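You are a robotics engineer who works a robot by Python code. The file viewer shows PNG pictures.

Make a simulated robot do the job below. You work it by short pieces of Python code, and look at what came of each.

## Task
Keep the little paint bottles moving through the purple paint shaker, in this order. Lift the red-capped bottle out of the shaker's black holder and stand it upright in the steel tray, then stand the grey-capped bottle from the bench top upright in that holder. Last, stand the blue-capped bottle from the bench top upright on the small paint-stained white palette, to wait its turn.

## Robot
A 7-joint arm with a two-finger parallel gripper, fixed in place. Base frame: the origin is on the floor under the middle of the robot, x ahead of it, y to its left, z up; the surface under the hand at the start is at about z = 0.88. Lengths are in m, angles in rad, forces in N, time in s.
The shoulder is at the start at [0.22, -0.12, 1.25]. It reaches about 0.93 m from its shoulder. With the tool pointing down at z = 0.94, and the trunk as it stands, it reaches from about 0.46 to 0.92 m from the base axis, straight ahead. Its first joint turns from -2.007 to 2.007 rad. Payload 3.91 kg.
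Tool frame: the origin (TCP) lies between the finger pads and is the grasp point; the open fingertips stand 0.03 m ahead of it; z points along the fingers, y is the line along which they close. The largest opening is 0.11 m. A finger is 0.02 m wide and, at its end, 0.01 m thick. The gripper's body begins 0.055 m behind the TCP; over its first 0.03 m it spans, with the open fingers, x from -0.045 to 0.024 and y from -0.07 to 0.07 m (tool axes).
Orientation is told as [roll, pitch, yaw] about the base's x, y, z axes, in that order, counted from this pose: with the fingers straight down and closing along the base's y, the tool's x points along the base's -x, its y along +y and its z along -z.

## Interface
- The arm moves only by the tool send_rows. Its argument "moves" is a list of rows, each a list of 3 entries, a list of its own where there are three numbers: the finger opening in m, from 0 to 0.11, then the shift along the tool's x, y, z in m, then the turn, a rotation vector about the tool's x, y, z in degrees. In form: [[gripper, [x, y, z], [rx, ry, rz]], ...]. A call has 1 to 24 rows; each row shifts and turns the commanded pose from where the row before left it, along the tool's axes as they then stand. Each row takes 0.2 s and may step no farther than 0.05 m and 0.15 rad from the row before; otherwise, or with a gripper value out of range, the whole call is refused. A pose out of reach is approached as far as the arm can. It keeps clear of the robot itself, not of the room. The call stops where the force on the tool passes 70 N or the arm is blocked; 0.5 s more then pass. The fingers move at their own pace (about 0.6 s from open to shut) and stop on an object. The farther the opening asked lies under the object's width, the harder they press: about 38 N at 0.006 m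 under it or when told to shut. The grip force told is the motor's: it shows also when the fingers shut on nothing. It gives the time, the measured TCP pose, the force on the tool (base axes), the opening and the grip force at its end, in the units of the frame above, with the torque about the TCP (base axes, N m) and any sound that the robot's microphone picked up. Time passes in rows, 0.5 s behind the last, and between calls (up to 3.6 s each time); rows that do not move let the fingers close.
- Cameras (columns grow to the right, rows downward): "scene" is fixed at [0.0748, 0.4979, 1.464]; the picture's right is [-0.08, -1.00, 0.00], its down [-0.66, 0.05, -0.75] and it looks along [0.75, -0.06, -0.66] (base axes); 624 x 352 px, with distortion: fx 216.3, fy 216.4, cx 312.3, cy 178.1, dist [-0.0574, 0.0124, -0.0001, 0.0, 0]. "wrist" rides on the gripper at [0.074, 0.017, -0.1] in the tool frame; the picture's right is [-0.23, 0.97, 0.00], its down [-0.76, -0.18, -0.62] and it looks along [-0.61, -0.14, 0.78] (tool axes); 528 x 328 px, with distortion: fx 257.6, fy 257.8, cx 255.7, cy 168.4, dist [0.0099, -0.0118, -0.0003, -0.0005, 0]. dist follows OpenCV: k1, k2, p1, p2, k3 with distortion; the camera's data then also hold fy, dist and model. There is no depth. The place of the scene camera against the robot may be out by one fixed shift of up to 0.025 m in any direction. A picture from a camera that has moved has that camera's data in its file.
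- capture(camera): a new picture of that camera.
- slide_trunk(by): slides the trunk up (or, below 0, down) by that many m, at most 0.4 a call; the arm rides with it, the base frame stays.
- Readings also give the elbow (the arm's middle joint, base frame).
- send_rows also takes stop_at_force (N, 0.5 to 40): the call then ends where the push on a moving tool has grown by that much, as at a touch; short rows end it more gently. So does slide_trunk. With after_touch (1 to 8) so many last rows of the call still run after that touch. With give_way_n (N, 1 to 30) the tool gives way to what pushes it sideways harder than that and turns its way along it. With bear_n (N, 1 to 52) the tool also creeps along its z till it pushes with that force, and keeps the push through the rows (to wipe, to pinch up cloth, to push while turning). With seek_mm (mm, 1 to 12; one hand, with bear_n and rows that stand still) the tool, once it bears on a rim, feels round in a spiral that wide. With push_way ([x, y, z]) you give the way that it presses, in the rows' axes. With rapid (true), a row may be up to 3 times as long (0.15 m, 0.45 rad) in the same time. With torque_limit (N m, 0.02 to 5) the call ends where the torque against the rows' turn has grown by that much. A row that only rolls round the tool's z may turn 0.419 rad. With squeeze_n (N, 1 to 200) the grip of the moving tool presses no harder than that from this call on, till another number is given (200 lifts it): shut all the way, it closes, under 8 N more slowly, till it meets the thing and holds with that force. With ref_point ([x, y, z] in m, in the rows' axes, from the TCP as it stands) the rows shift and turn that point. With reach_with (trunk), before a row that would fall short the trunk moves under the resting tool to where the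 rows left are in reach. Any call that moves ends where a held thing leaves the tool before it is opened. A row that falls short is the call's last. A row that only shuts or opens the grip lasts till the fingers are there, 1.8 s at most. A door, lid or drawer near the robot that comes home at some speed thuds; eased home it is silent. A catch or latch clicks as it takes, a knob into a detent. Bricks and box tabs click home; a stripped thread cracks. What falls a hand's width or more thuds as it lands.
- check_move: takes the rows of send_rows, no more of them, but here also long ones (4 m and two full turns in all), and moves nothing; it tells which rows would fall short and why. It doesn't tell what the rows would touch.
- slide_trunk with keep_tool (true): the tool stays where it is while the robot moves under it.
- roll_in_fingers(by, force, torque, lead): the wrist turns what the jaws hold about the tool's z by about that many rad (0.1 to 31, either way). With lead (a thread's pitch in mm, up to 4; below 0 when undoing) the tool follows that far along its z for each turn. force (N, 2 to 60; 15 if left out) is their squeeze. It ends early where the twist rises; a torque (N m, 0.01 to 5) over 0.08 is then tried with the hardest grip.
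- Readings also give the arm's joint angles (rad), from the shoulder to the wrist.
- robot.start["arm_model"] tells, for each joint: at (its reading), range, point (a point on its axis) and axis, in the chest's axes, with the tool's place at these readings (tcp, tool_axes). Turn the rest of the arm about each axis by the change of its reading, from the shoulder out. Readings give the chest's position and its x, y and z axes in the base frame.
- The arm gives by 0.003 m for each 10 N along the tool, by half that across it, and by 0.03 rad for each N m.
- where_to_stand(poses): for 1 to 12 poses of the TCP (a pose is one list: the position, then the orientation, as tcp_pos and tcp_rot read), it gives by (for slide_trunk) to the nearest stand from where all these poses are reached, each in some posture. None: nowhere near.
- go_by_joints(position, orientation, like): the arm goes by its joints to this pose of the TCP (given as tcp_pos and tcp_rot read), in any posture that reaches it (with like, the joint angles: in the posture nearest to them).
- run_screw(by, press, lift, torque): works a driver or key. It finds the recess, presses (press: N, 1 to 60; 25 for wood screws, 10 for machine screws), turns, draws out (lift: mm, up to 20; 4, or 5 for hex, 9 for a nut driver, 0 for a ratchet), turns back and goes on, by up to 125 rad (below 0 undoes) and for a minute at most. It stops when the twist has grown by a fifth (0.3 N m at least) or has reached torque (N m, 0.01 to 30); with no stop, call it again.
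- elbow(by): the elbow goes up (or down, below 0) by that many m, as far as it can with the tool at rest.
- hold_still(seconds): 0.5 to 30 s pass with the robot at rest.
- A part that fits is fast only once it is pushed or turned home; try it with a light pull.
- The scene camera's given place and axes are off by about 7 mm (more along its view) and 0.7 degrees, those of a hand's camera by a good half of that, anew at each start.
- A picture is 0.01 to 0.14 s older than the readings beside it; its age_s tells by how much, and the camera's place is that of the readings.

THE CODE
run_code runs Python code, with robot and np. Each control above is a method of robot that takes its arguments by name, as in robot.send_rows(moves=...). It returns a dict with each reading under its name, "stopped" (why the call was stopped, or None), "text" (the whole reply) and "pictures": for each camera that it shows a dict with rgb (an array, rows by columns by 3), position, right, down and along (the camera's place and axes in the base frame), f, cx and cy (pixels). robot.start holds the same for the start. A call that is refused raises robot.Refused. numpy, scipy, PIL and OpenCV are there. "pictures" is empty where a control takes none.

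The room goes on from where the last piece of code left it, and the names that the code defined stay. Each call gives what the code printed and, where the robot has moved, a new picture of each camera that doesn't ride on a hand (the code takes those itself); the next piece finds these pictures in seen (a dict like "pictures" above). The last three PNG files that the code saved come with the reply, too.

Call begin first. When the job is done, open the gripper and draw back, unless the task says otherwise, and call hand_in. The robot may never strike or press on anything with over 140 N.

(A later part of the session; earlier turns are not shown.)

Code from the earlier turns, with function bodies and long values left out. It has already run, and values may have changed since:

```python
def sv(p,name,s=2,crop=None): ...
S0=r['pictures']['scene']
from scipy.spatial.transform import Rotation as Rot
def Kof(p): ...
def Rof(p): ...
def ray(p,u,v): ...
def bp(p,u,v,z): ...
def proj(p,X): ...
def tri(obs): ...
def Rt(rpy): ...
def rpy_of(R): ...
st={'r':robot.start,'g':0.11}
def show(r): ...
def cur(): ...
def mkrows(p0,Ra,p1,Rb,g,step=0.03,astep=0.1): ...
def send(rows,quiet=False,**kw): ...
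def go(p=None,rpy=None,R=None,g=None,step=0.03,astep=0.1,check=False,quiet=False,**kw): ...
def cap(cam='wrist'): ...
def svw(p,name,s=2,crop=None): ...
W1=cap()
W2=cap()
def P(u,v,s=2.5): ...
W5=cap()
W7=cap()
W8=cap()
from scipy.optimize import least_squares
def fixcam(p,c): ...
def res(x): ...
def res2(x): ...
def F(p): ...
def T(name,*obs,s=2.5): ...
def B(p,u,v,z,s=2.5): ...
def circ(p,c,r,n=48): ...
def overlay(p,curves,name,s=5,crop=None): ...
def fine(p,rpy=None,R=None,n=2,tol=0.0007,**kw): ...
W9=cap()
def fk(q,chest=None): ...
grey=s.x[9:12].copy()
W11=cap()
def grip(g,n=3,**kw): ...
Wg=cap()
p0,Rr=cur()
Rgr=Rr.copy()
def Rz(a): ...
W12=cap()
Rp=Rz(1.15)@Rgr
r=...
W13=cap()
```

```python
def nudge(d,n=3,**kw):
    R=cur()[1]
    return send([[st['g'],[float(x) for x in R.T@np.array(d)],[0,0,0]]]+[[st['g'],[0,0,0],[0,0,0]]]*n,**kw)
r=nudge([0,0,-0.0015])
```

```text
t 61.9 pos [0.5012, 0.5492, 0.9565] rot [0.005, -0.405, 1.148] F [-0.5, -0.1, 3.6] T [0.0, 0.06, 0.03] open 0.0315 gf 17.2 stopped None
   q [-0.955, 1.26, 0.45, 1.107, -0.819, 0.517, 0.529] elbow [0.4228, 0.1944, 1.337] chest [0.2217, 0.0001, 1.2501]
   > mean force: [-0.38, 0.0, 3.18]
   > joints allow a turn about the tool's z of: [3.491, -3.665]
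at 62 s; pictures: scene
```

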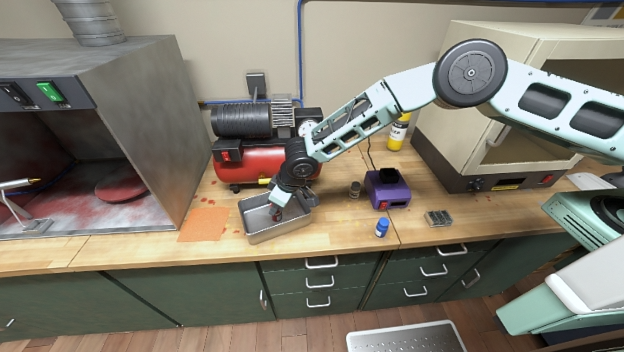

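```python
grip(0.038,2,quiet=True); grip(0.052,2)
p0,_=cur()
go(p0+[-0.004,-0.008,0.05],step=0.01,stop_at_force=6)
W14=cap(); sv(W14,'w.png',2.5)
go([0.46,0.45,1.08],R=Rz(1.0)@Rgr,step=0.02,quiet=True)
go([0.47,0.29,1.10],[0,0,0.2],step=0.02,astep=0.08)
sv(cap('scene'),'s.png',5,(220,90,420,260))
```

```text
t 64.3 pos [0.5021, 0.5496, 0.9566] rot [0.003, -0.401, 1.148] F [-0.1, 0.3, -0.9] T [0.01, -0.02, 0.0] open 0.0525 gf 0.1 stopped None
   q [-0.955, 1.262, 0.452, 1.103, -0.815, 0.522, 0.525] elbow [0.4223, 0.195, 1.3321] chest [0.2218, 0.0002, 1.25]
   > mean force: [0.44, -0.23, 0.09]
   > joints allow a turn about the tool's z of: [3.491, -3.665]
t 66.9 pos [0.4977, 0.5392, 1.0059] rot [0.003, -0.401, 1.148] F [-0.2, -0.2, -0.6] T [0.0, 0.02, 0.01] open 0.0525 gf 0.1 stopped None
   q [-0.934, 1.145, 0.466, 1.203, -0.791, 0.546, 0.529] elbow [0.4194, 0.1779, 1.3762] chest [0.2219, 0.0002, 1.25]
   > joints allow a turn about the tool's z of: [3.491, -3.665]
t 71.8 pos [0.4728, 0.289, 1.1028] rot [0.008, -0.003, 0.2] F [0.3, -0.7, 0.4] T [-0.01, 0.0, 0.01] open 0.0525 gf 0.1 stopped None
   q [-0.738, 0.6, 0.367, 1.899, -0.319, 0.695, 1.093] elbow [0.3938, 0.0536, 1.5436] chest [0.2211, -0.0002, 1.2488]
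   > joints allow a turn about the tool's z of: [2.618, -4.712]
at 72 s; pictures: scene, w.png, s.png
```

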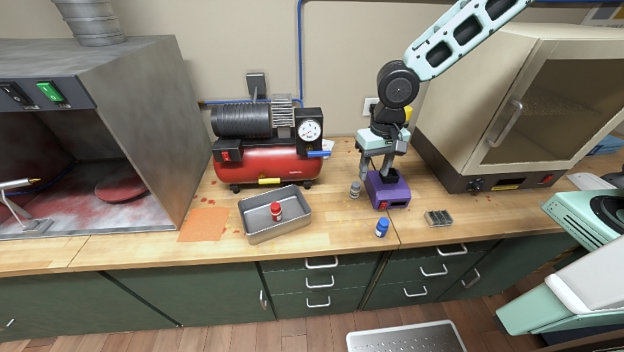

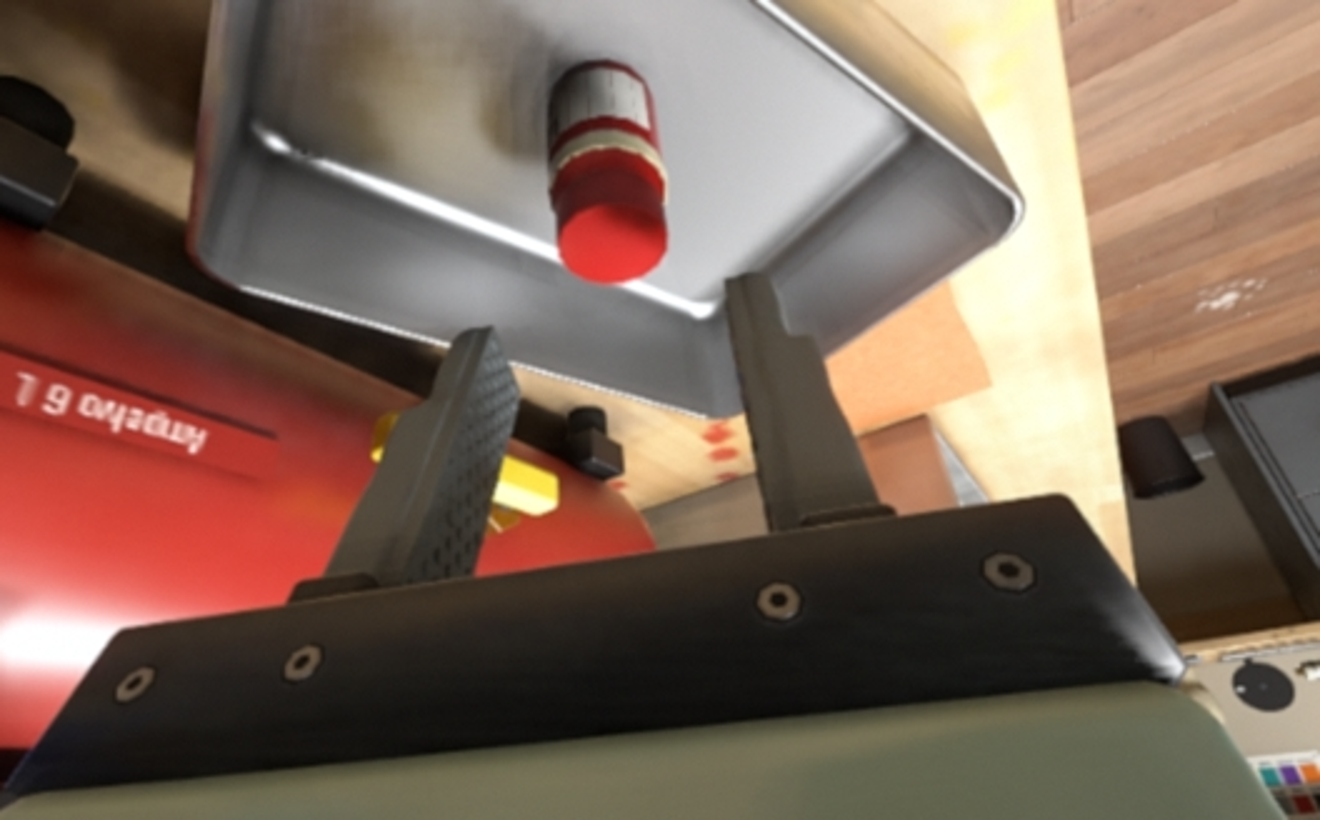

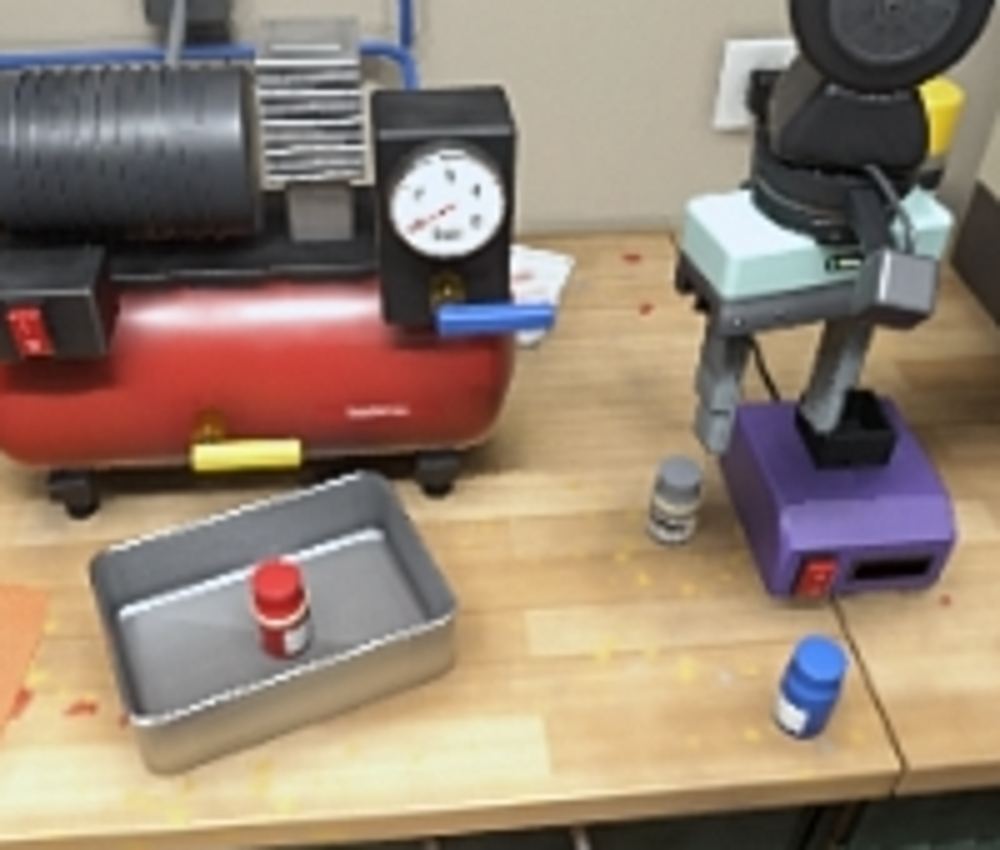

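```python
go([0.52,0.21,1.10],[0,0,1.0],step=0.02,quiet=True,g=0.06)
fine([0.578,0.20,1.06],[0,0,np.pi/2],step=0.015)
W15=cap(); overlay(W15,[circ(W15,grey,.015),circ(W15,[0.5775,0.1817,.99],.02)],'w.png',2.5);
fine([0.582,0.2886,1.04],[0,0,np.pi/2],step=0.015)
W16=cap(); overlay(W16,[circ(W16,grey,.015)],'w2.png',2.5);
sv(cap('scene'),'s.png',5,(260,60,460,230))
```

```text
t 78.0 pos [0.5781, 0.2018, 1.06] rot [-0.003, -0.006, 1.57] F [-0.2, 0.3, 0.0] T [0.0, 0.03, 0.01] open 0.0595 gf 0.1 stopped None
   q [-0.243, 0.768, 0.658, 1.909, -0.714, 0.705, -0.241] elbow [0.4911, -0.0304, 1.5012] chest [0.2219, -0.0004, 1.2496]
   > mean force: [-0.33, -0.35, -0.01]
t 81.4 pos [0.5831, 0.2888, 1.039] rot [0.0, 0.002, 1.572] F [0.1, 0.5, 0.5] T [0.04, -0.01, 0.04] open 0.0595 gf 0.0 stopped None
   q [-0.428, 0.918, 0.627, 1.648, -0.702, 0.813, -0.204] elbow [0.5028, 0.0356, 1.4559] chest [0.222, -0.0003, 1.2496]
   > mean force: [-0.22, 0.43, 0.03]
at 81 s; pictures: scene, w.png, w2.png, s.png
```

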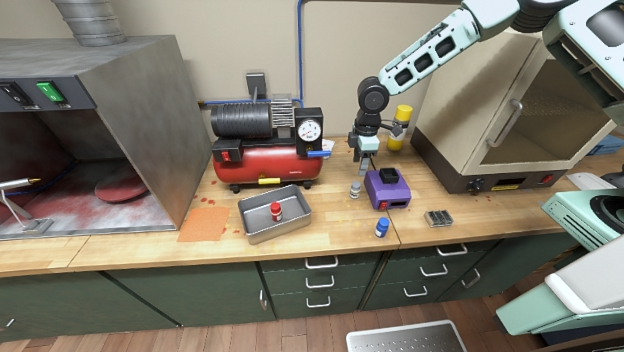

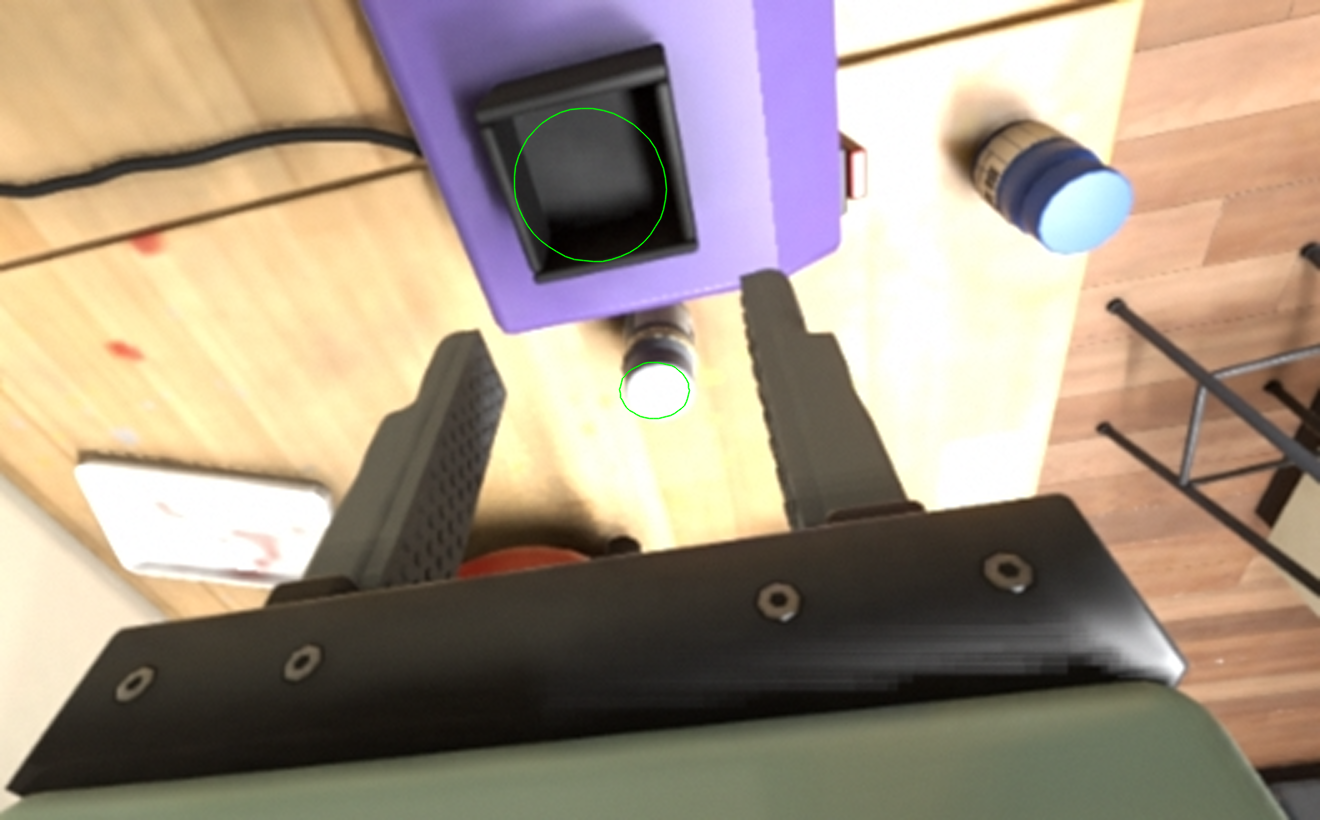

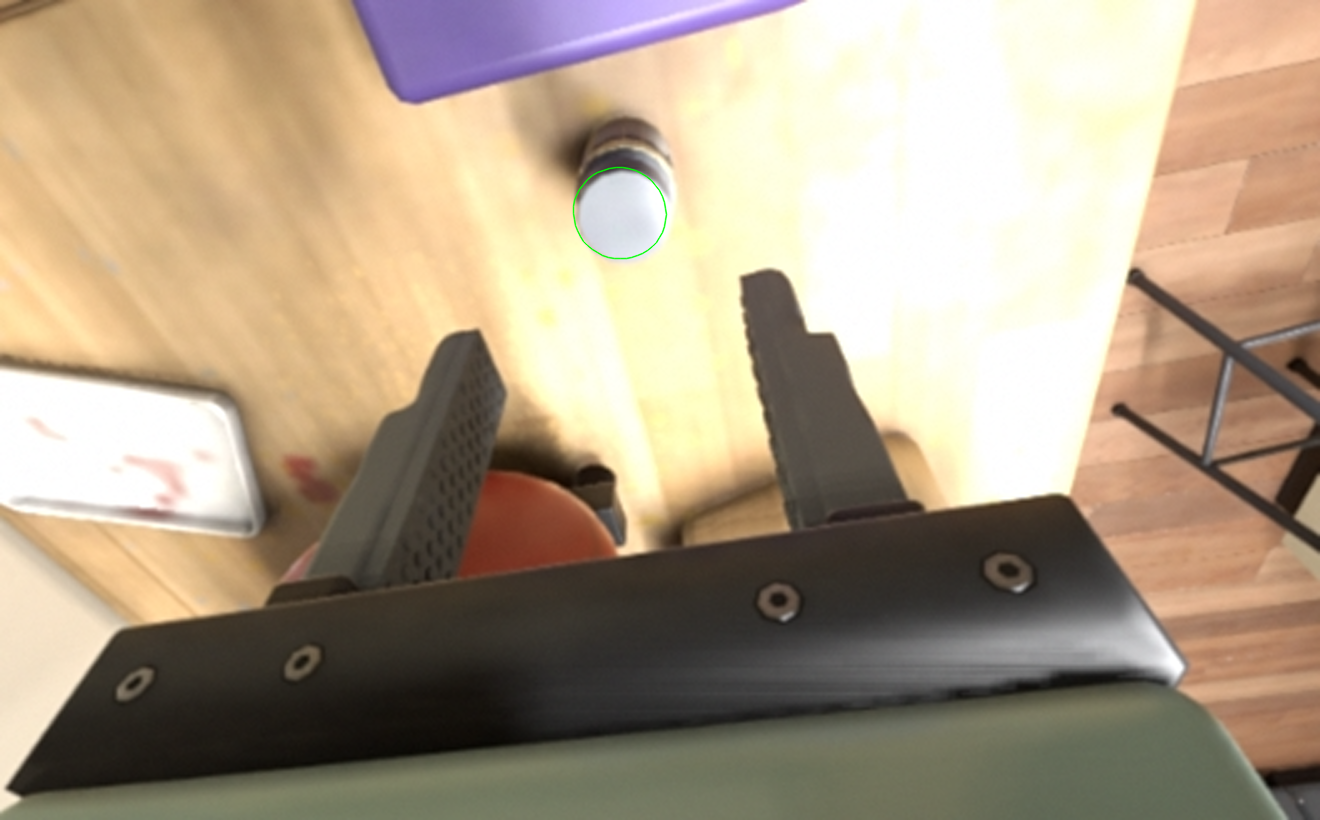

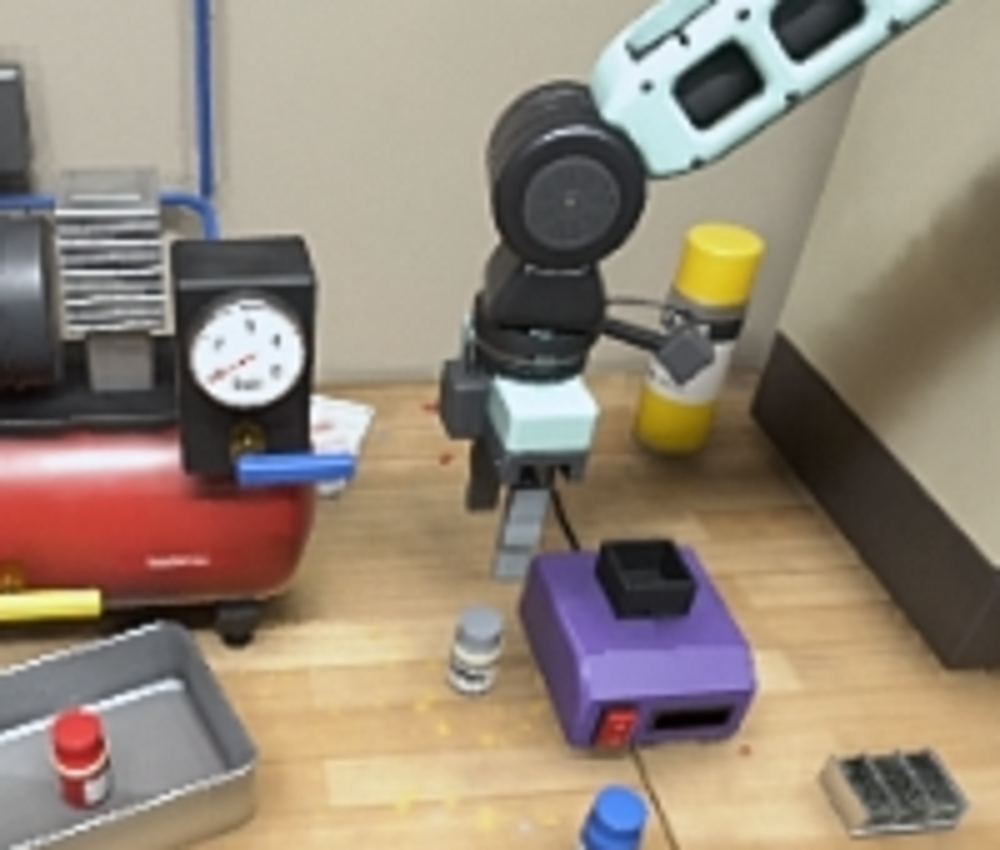

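```python
r=robot.elbow(by=0.03); st['r']=r; show(r)
print([B(W15,u,v,0.99) for u,v in [(478,118),(665,72),(697,250),(535,282)]], np.mean([B(W15,u,v,0.99) for u,v in [(478,118),(665,72),(697,250),(535,282)]],0))
T('hBL',(W15,535,282),(W8,855,252),(W9,711,311),(W11,711,308))
T('hFL',(W15,697,250),(W8,717,249),(W11,688,170))
T('grey',(W16,622,215),(W15,656,391),(W9,935,131),(W7,583,339),(W5,836,480))
fine([0.5822,0.2888,0.985],[0,0,np.pi/2],step=0.012,stop_at_force=6)
if not st['r']['stopped']: fine([0.5822,0.2888,0.952],[0,0,np.pi/2],step=0.008,stop_at_force=6)
W17=cap(); overlay(W17,[circ(W17,grey,.015)],'w2.png',2.5);
sv(cap('scene'),'s.png',5,(260,60,460,230))
```

```text
t 82.6 pos [0.5831, 0.2889, 1.0393] rot [0.0, 0.002, 1.57] F [0.2, 0.3, -0.1] T [0.03, 0.01, -0.02] open 0.0595 gf 0.1 stopped None
   q [-0.691, 0.827, 0.223, 1.648, -0.262, 0.696, -0.525] elbow [0.451, 0.0824, 1.4812] chest [0.2218, -0.0001, 1.2501]
[array([0.5997, 0.1586, 0.99  ]), array([0.5526, 0.1589, 0.99  ]), array([0.5527, 0.2043, 0.99  ]), array([0.6002, 0.2037, 0.99  ])] [0.5763 0.1814 0.99  ]
hBL [0.6012 0.2051 0.9896] [array([-0.6,  1.8]), array([ 0.4, -0.6]), array([-0.3, -1.6]), array([-2.2,  0.6])]
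hFL [0.5521 0.2051 0.9919] [array([1.2, 2. ]), array([ 1.2, -1. ]), array([-4.6, -0.2])]
grey [0.582  0.2886 0.9357] [array([-0.1,  0.1]), array([-0.1,  0.2]), array([ 0.2, -1.5]), array([-0.7,  0.2]), array([-0.2, -0.1])]
t 87.0 pos [0.5815, 0.2874, 0.9835] rot [0.0, 0.002, 1.572] F [-0.2, 0.0, -0.2] T [-0.01, 0.01, 0.03] open 0.0595 gf 0.0 stopped None
   q [-0.712, 0.93, 0.197, 1.639, -0.288, 0.602, -0.501] elbow [0.4612, 0.1004, 1.4467] chest [0.2219, -0.0002, 1.2501]
   > mean force: [0.42, -0.23, 0.0]
t 90.3 pos [0.582, 0.2893, 0.9516] rot [-0.001, -0.002, 1.568] F [0.1, -0.4, -0.6] T [0.0, 0.01, -0.02] open 0.0595 gf 0.0 stopped None
   q [-0.723, 0.998, 0.185, 1.614, -0.298, 0.555, -0.492] elbow [0.4672, 0.108, 1.4237] chest [0.2219, -0.0001, 1.2501]
   > mean force: [-0.06, -0.19, 0.13]
at 90 s; pictures: scene, w2.png, s.png
```

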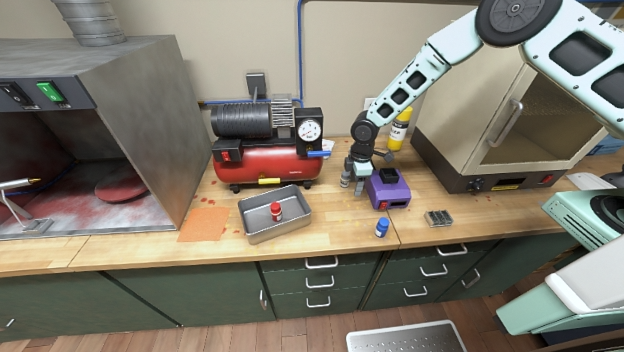

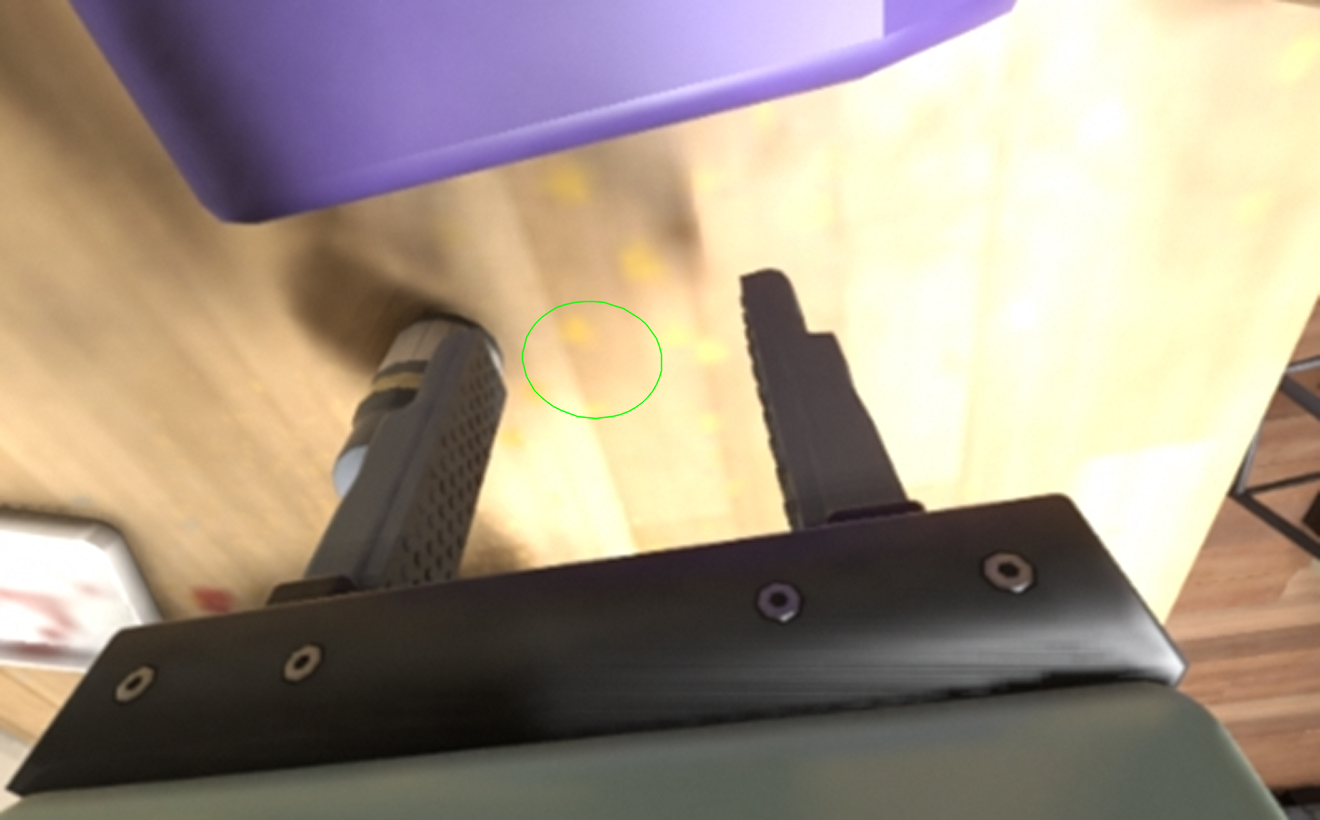

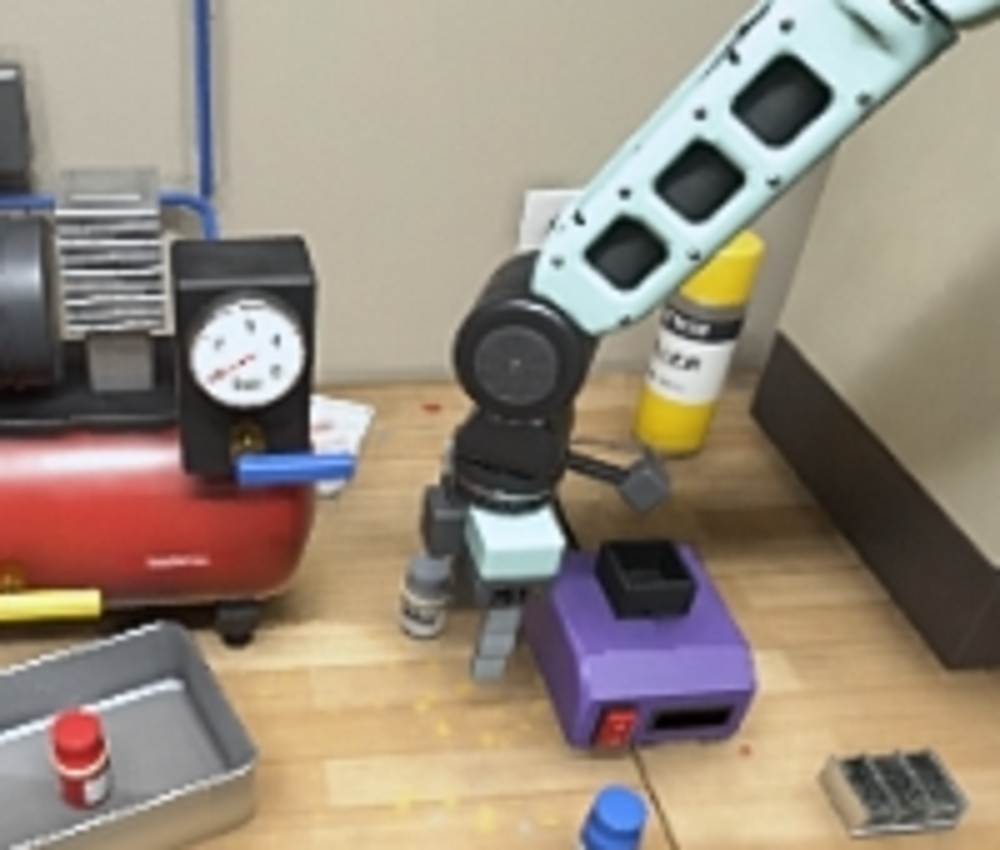

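```python
fine([0.5822,0.2888,1.00],[0,0,np.pi/2],step=0.01,stop_at_force=6,n=1)
W18=cap(); sv(W18,'w.png',2.5)
fine([0.61,0.28,1.03],[0,0,np.pi/2],step=0.01,stop_at_force=6,n=1)
W19=cap(); sv(W19,'w2.png',2.5)
sv(cap('scene'),'s.png',5,(260,60,460,230))
```

```text
t 93.2 pos [0.5822, 0.2905, 1.0006] rot [-0.001, -0.002, 1.568] F [0.1, 0.0, -0.1] T [-0.05, 0.01, 0.03] open 0.0595 gf 0.0 stopped None
   q [-0.717, 0.897, 0.192, 1.639, -0.257, 0.628, -0.524] elbow [0.4566, 0.0952, 1.4591] chest [0.2219, -0.0002, 1.2501]
   > mean force: [-0.33, 0.26, -0.1]
t 96.2 pos [0.6108, 0.2794, 1.031] rot [0.001, -0.003, 1.578] F [0.3, -0.4, -0.8] T [-0.04, -0.04, 0.0] open 0.0595 gf 0.2 stopped None
   q [-0.653, 0.866, 0.215, 1.593, -0.251, 0.709, -0.592] elbow [0.463, 0.0779, 1.47] chest [0.2219, -0.0002, 1.2501]
   > mean force: [-0.14, 0.01, 0.48]
at 96 s; pictures: scene, w.png, w2.png, s.png
```

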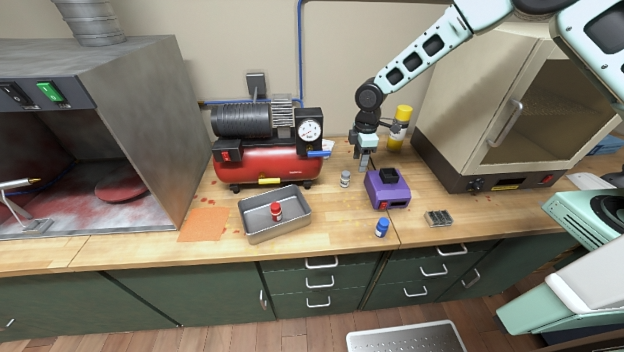

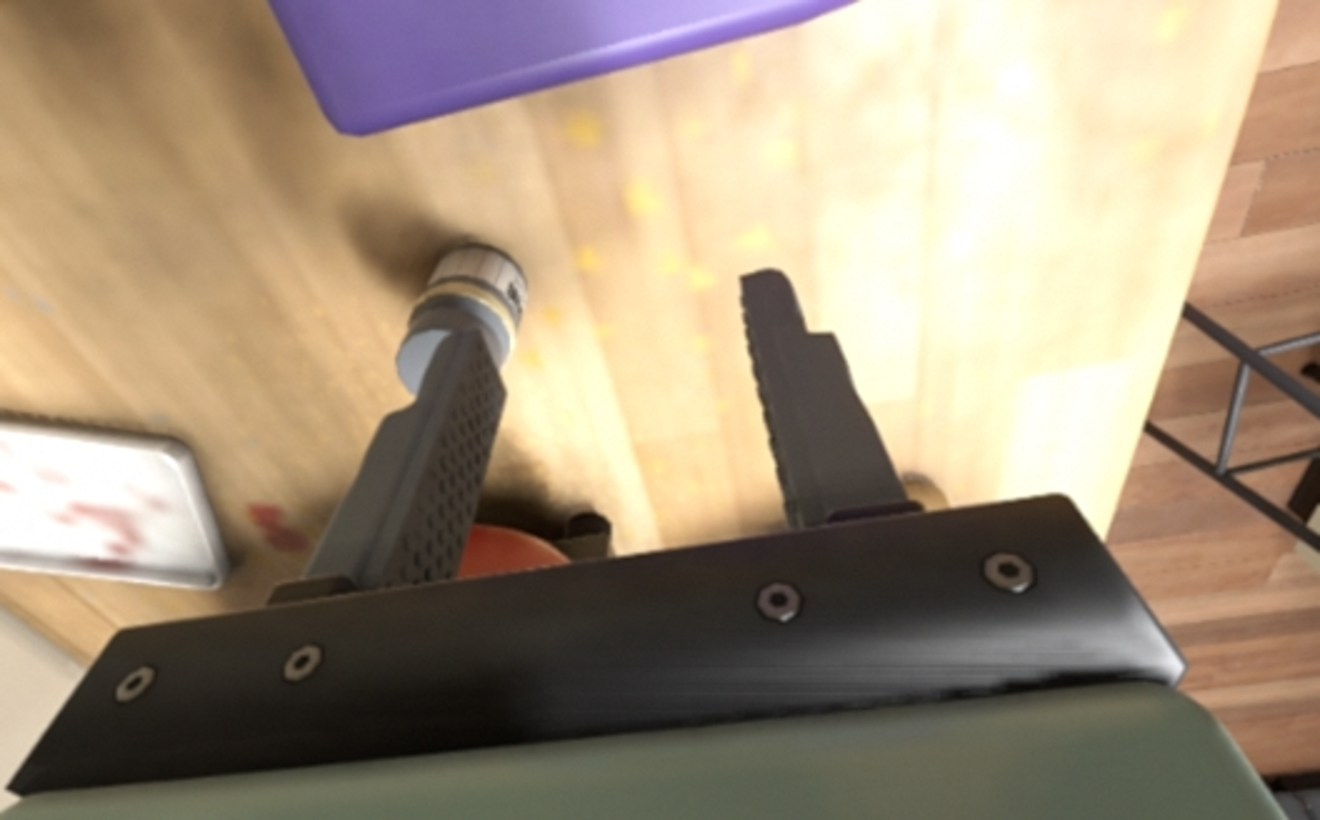

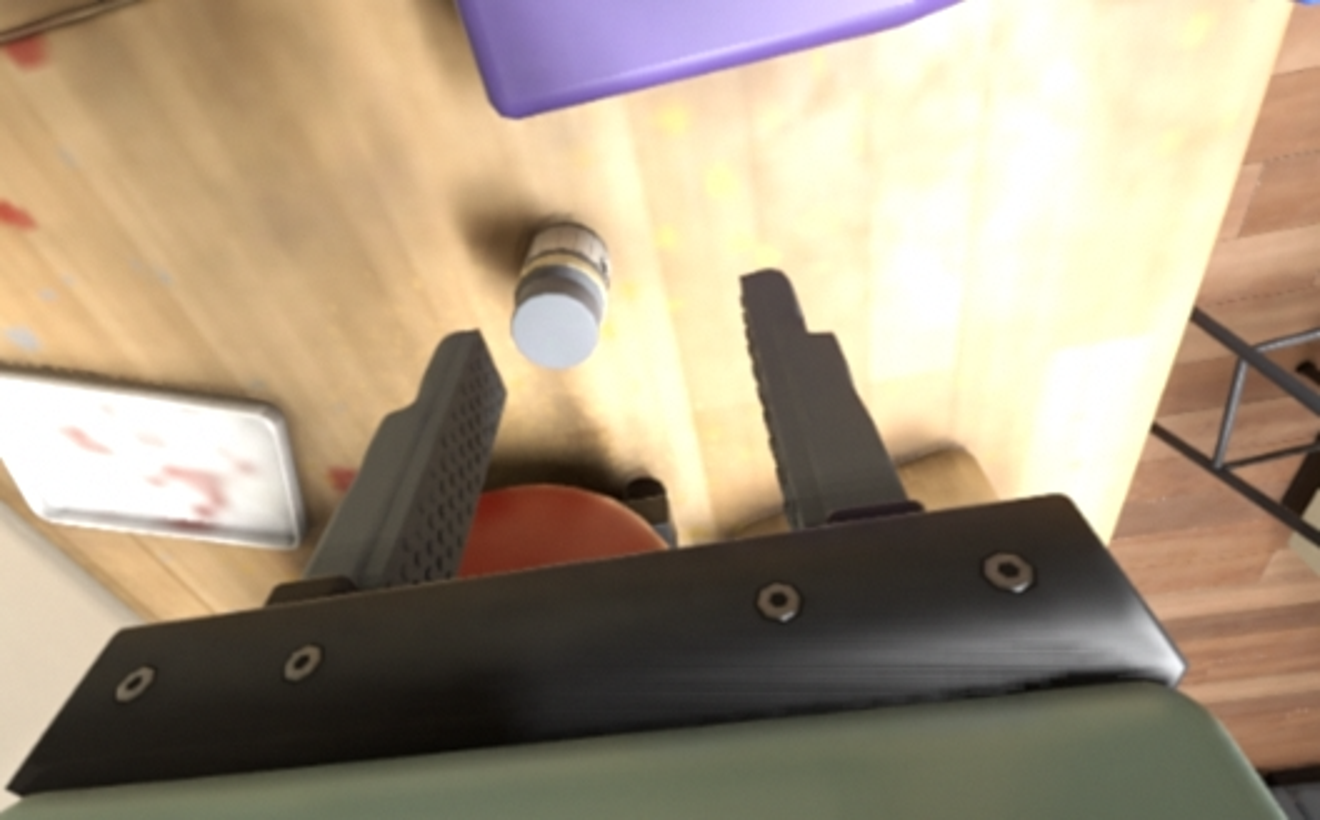

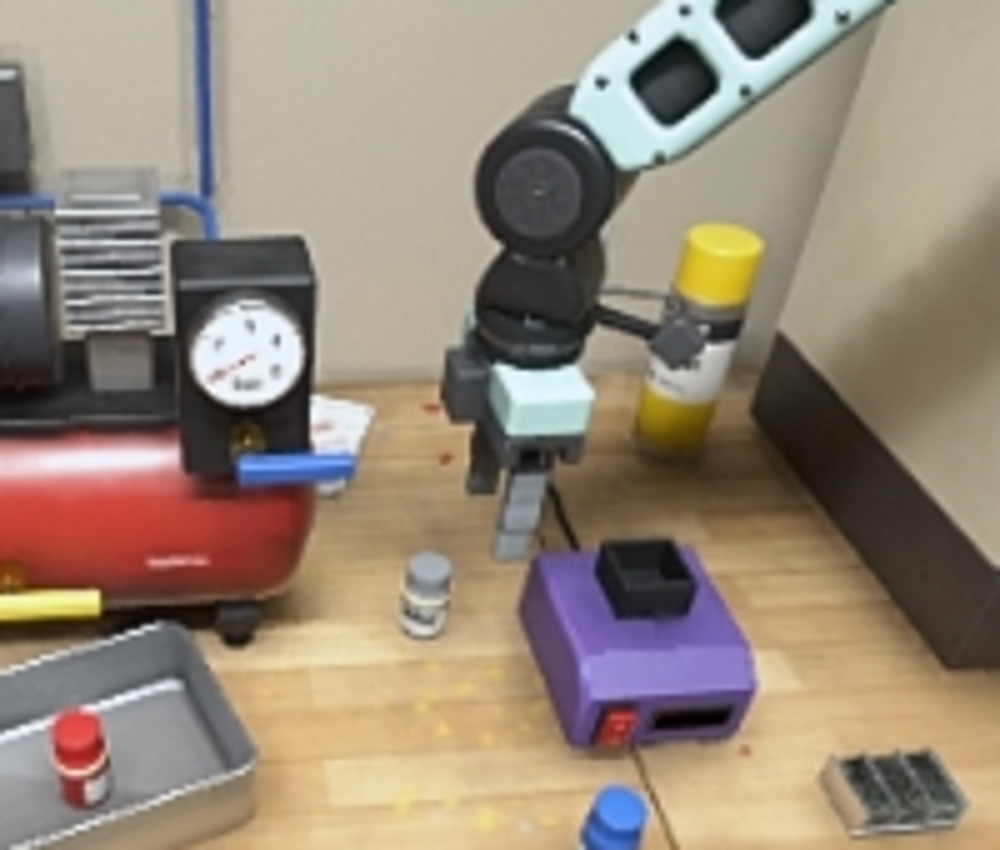

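```python
grey2=B(W19,555,330,0.9357); print(grey2)
T('blue handle end',(W1,1112,428),(W2,1203,103))
T('blue handle end top',(W1,1120,443),(W2,1212,125))
T('box front-right low',(W1,1110,437),(W2,1183,182))
T('box back corner',(W2,1149,310),(W1,1180,545))
# calibrate scene camera from known points
pts3=np.array([[0.5827,0.2886,0.9357],[0.4204,0.2446,0.937],[0.5775,0.1817,1.022],[0.8018,0.1956,0.879],[0.8546,0.2445,0.879],[0.9415,0.2386,0.879],[0.5013,0.1146,0.878],[0.597,0.498,0.935],[0.4134,0.6335,0.935]])
px=np.array([(680,470),(820,655),(860,373),(713,340),(645,308),(631,258),(944,600),(368,474),(138,720)]); px=(px+.5)/5-.5+[220,90]
def rs(c): return np.r_[(proj(fixcam(S0,c),pts3)-px).ravel()/0.5,c[:3]/0.02,c[3:]/0.012]
sc=least_squares(rs,np.zeros(6),x_scale=.01); SC=sc.x; print(SC,np.round(sc.fun,1))
SF=fixcam(S0,SC)
def Sp(u,v,s=5,o=(220,90)): return ((u+.5)/s-.5+o[0],(v+.5)/s-.5+o[1])
def Splane(uv,ax,val):
    d=ray(SF,*uv);o=SF['position'];return o+d*(val-o[ax])/d[ax]
print('grey new',Splane(Sp(429,566,5,(260,60)),2,.9357))
print('handle end',Splane(Sp(556,315),0,.574),Splane(Sp(556,315),2,1.085))
print('gauge box top front right',[Splane(Sp(515,130),0,x) for x in (0.60,0.62,0.64)])
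print('gauge box bottom front right',[Splane(Sp(510,325),0,x) for x in (0.60,0.62,0.64)])
print('oven top',Splane((1350/2.5,97/2.5),1,-0.065))
print('tank end',Splane(Sp(517,380),0,.69))
```

```text
[0.6405 0.3114 0.9357]
blue handle end [0.572  0.385  1.0818] [array([0.3, 0.1]), array([-0.5, -0. ])]
blue handle end top [0.5782 0.3873 1.0854] [array([0.1, 0. ]), array([-0.1, -0. ])]
box front-right low [0.6165 0.4133 1.0432] [array([0.5, 0.1]), array([-0.7, -0. ])]
box back corner [0.637  0.3985 1.0958] [array([26.4, -4.4]), array([-19.9,  -0.2])]
[ 0.0095  0.023   0.0036 -0.0085  0.0134  0.0017] [-0.6  0.5 -0.4  0.7  0.7 -1.6 -0.1  0.4  0.1  0.4  0.3 -0.3 -0.8 -0.5
  1.6  0.7 -0.6 -0.1  0.5  1.1  0.2 -0.7  1.1  0.1]
grey new [0.643  0.3105 0.9357]
handle end [0.574  0.3843 1.0776] [0.5637 0.3864 1.085 ]
gauge box top front right [array([0.6   , 0.4092, 1.1822]), array([0.62  , 0.4062, 1.1724]), array([0.64  , 0.4032, 1.1627])]
gauge box bottom front right [array([0.6   , 0.4073, 1.0531]), array([0.62  , 0.4042, 1.0386]), array([0.64  , 0.4012, 1.024 ])]
oven top [ 0.5537 -0.065   1.377 ]
tank end [0.69   0.3864 0.9366]
at 96 s; pictures: none, as the robot has not moved
```

```python
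fine([0.6408,0.3112,0.99],[0,0,np.pi/2],step=0.01,stop_at_force=6)
W20=cap(); overlay(W20,[circ(W20,grey2,.015)],'w.png',2.5);
sv(cap('scene'),'s.png',5,(260,60,460,230))
```

```text
t 100.7 pos [0.6405, 0.3115, 0.9891] rot [0.002, -0.002, 1.57] F [0.5, -0.2, -0.2] T [0.01, -0.01, 0.0] open 0.0595 gf 0.1 stopped None
   q [-0.674, 1.026, 0.208, 1.381, -0.255, 0.761, -0.599] elbow [0.4858, 0.1033, 1.4148] chest [0.222, -0.0001, 1.2501]
   > mean force: [0.0, 0.3, -0.17]
at 101 s; pictures: scene, w.png, s.png
```

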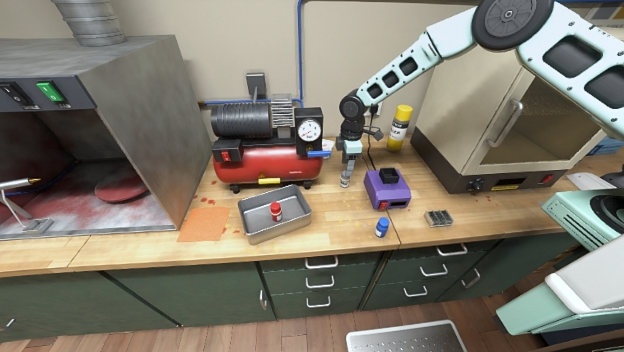

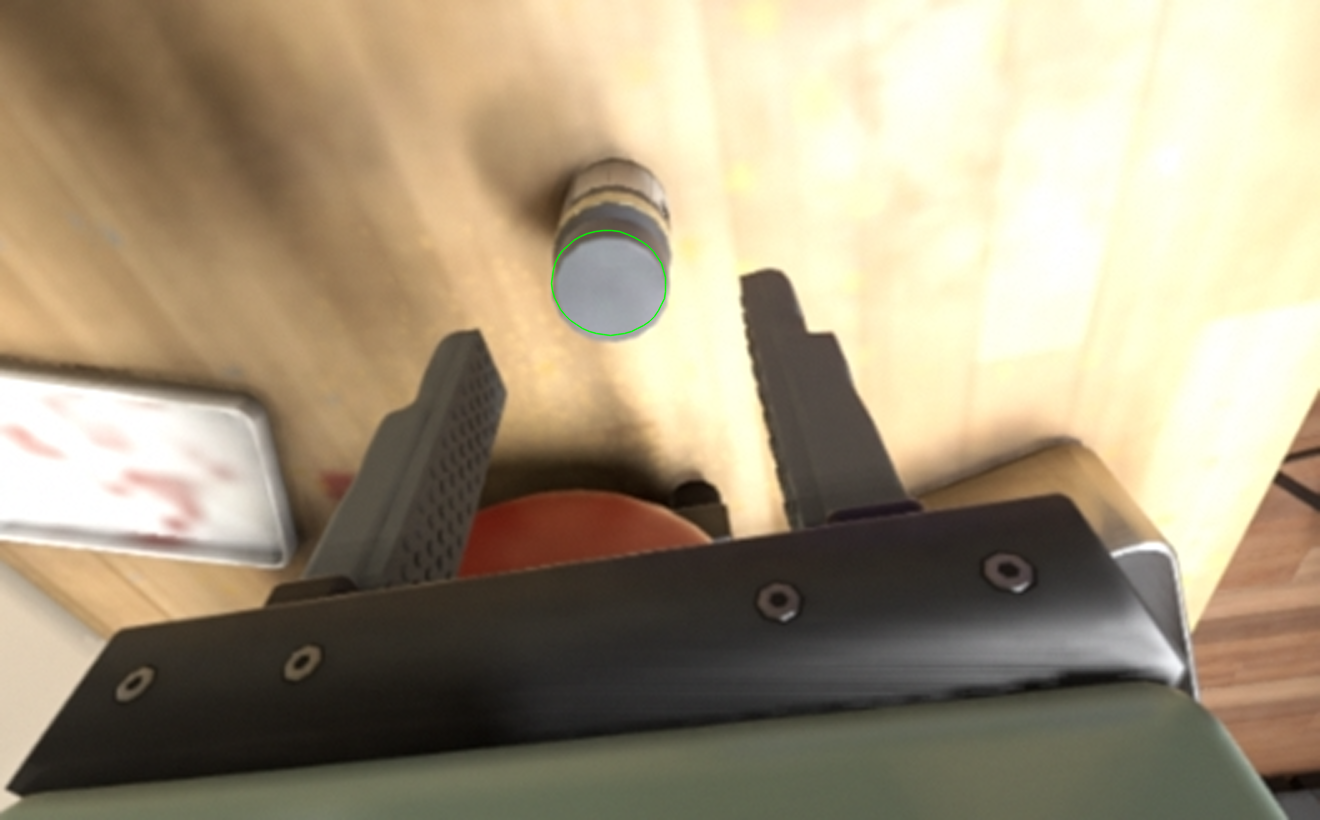

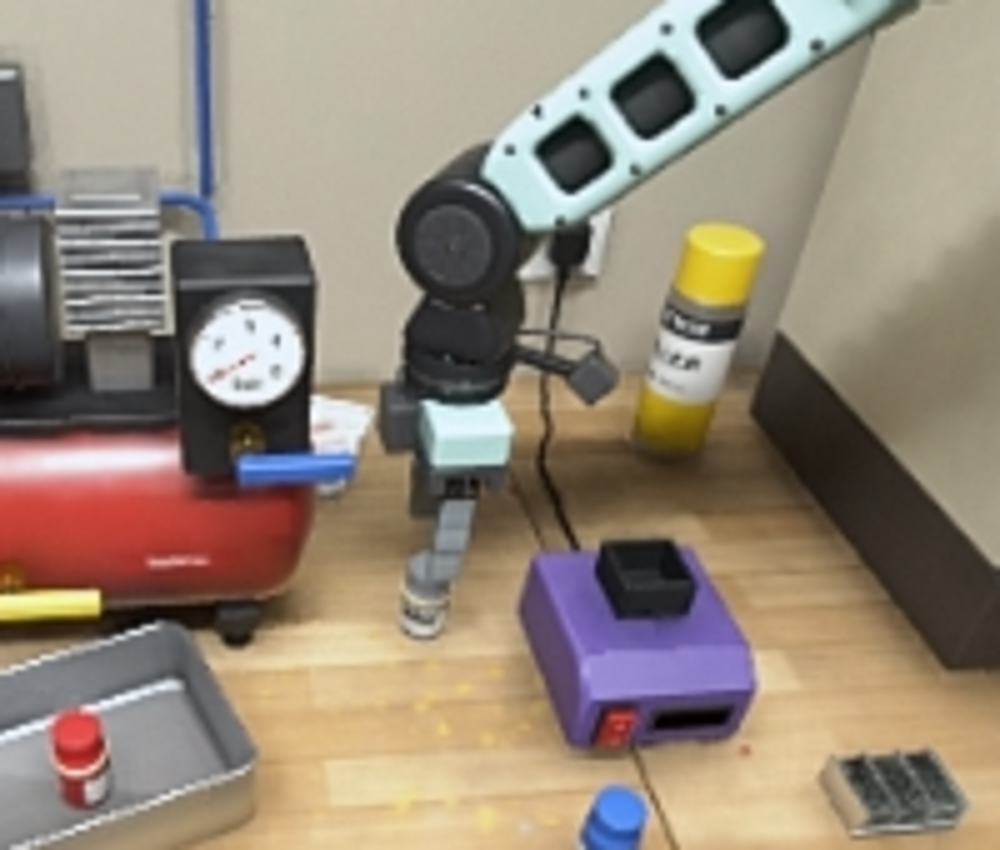

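```python
fine([0.6403,0.3120,0.952],[0,0,np.pi/2],step=0.008,stop_at_force=6)
W21=cap(); overlay(W21,[circ(W21,grey2,.015)],'w.png',2.5);
```

```text
t 104.1 pos [0.6391, 0.3126, 0.9525] rot [-0.005, 0.0, 1.568] F [0.5, 0.0, 0.7] T [0.0, -0.04, -0.02] open 0.0595 gf 0.0 stopped None
   q [-0.688, 1.098, 0.19, 1.358, -0.269, 0.707, -0.586] elbow [0.4905, 0.1121, 1.3946] chest [0.222, -0.0001, 1.2501]
   > mean force: [0.17, -0.11, -0.14]
at 104 s; pictures: scene, w.png
```

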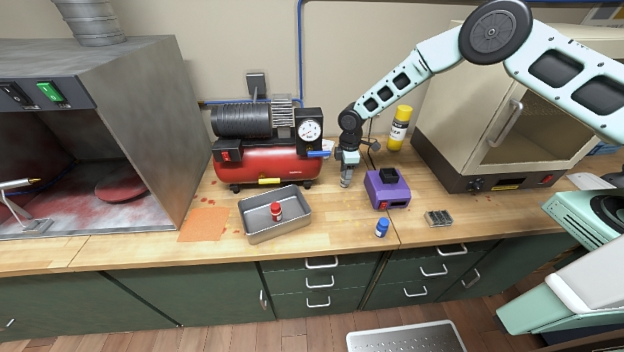

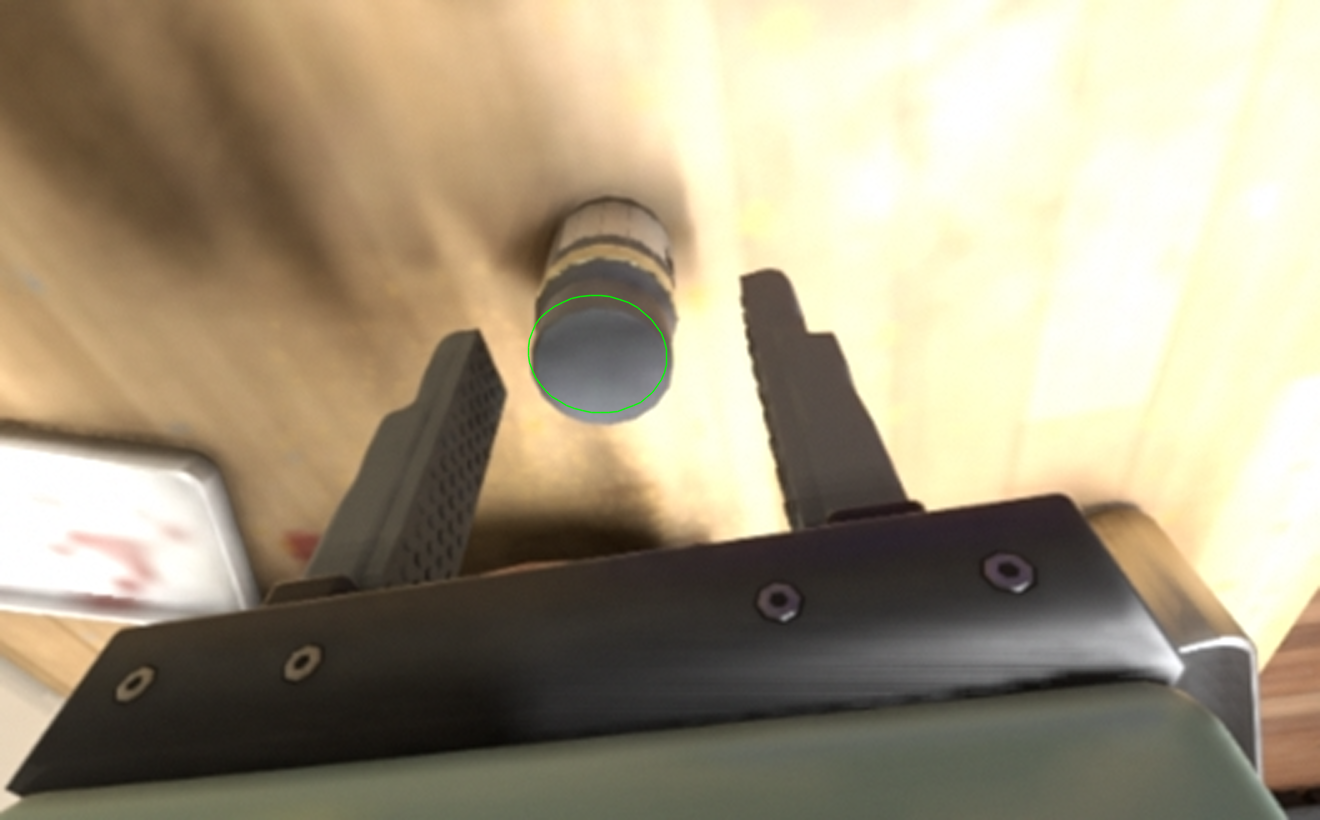

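```python
g2=T('grey',(W19,555,330),(W20,610,287),(W21,602,364))
r=grip(0.0,4,squeeze_n=20)
Wg=cap(); sv(Wg,'w0.png',2.5)
pgg,Rgg=cur()
if 0.024<r['opening']<0.036:
    go(pgg+[0,-0.005,0.03],step=0.008,stop_at_force=8)
    if not st['r']['stopped']: go([0.63,0.29,1.095],step=0.015)
    Wh=cap(); sv(Wh,'w.png',2.5)
sv(cap('scene'),'s.png',5,(260,60,460,230))
```

```text
grey [0.6387 0.3085 0.9426] [array([0.1, 0.8]), array([ 0.5, -0.4]), array([-0.9, -0.7])]
t 106.9 pos [0.6385, 0.3124, 0.9526] rot [-0.005, 0.002, 1.568] F [-0.3, 0.0, 0.1] T [0.0, 0.01, -0.01] open 0.0319 gf 17.8 stopped None
   q [-0.689, 1.096, 0.188, 1.361, -0.271, 0.705, -0.585] elbow [0.4889, 0.1135, 1.3923] chest [0.222, -0.0001, 1.2501]
   > mean force: [-0.08, 0.02, 0.04]
   > joints allow a turn about the tool's z of: [4.363, -2.793]
t 108.5 pos [0.6385, 0.3062, 0.9843] rot [-0.005, 0.002, 1.568] F [0.5, 0.0, -0.5] T [0.02, 0.01, 0.0] open 0.0319 gf 17.9 stopped None
   q [-0.675, 1.026, 0.199, 1.403, -0.264, 0.733, -0.592] elbow [0.4835, 0.1003, 1.4145] chest [0.222, -0.0001, 1.2501]
   > joints allow a turn about the tool's z of: [4.363, -2.793]
t 110.6 pos [0.6302, 0.291, 1.0959] rot [-0.005, 0.0, 1.568] F [0.2, 0.3, -0.5] T [0.01, 0.0, 0.02] open 0.0319 gf 18.2 stopped None
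   q [-0.637, 0.803, 0.241, 1.489, -0.232, 0.874, -0.614] elbow [0.4576, 0.0647, 1.49] chest [0.2219, -0.0002, 1.2501]
   > joints allow a turn about the tool's z of: [4.363, -2.793]
at 111 s; pictures: scene, w0.png, w.png, s.png
```

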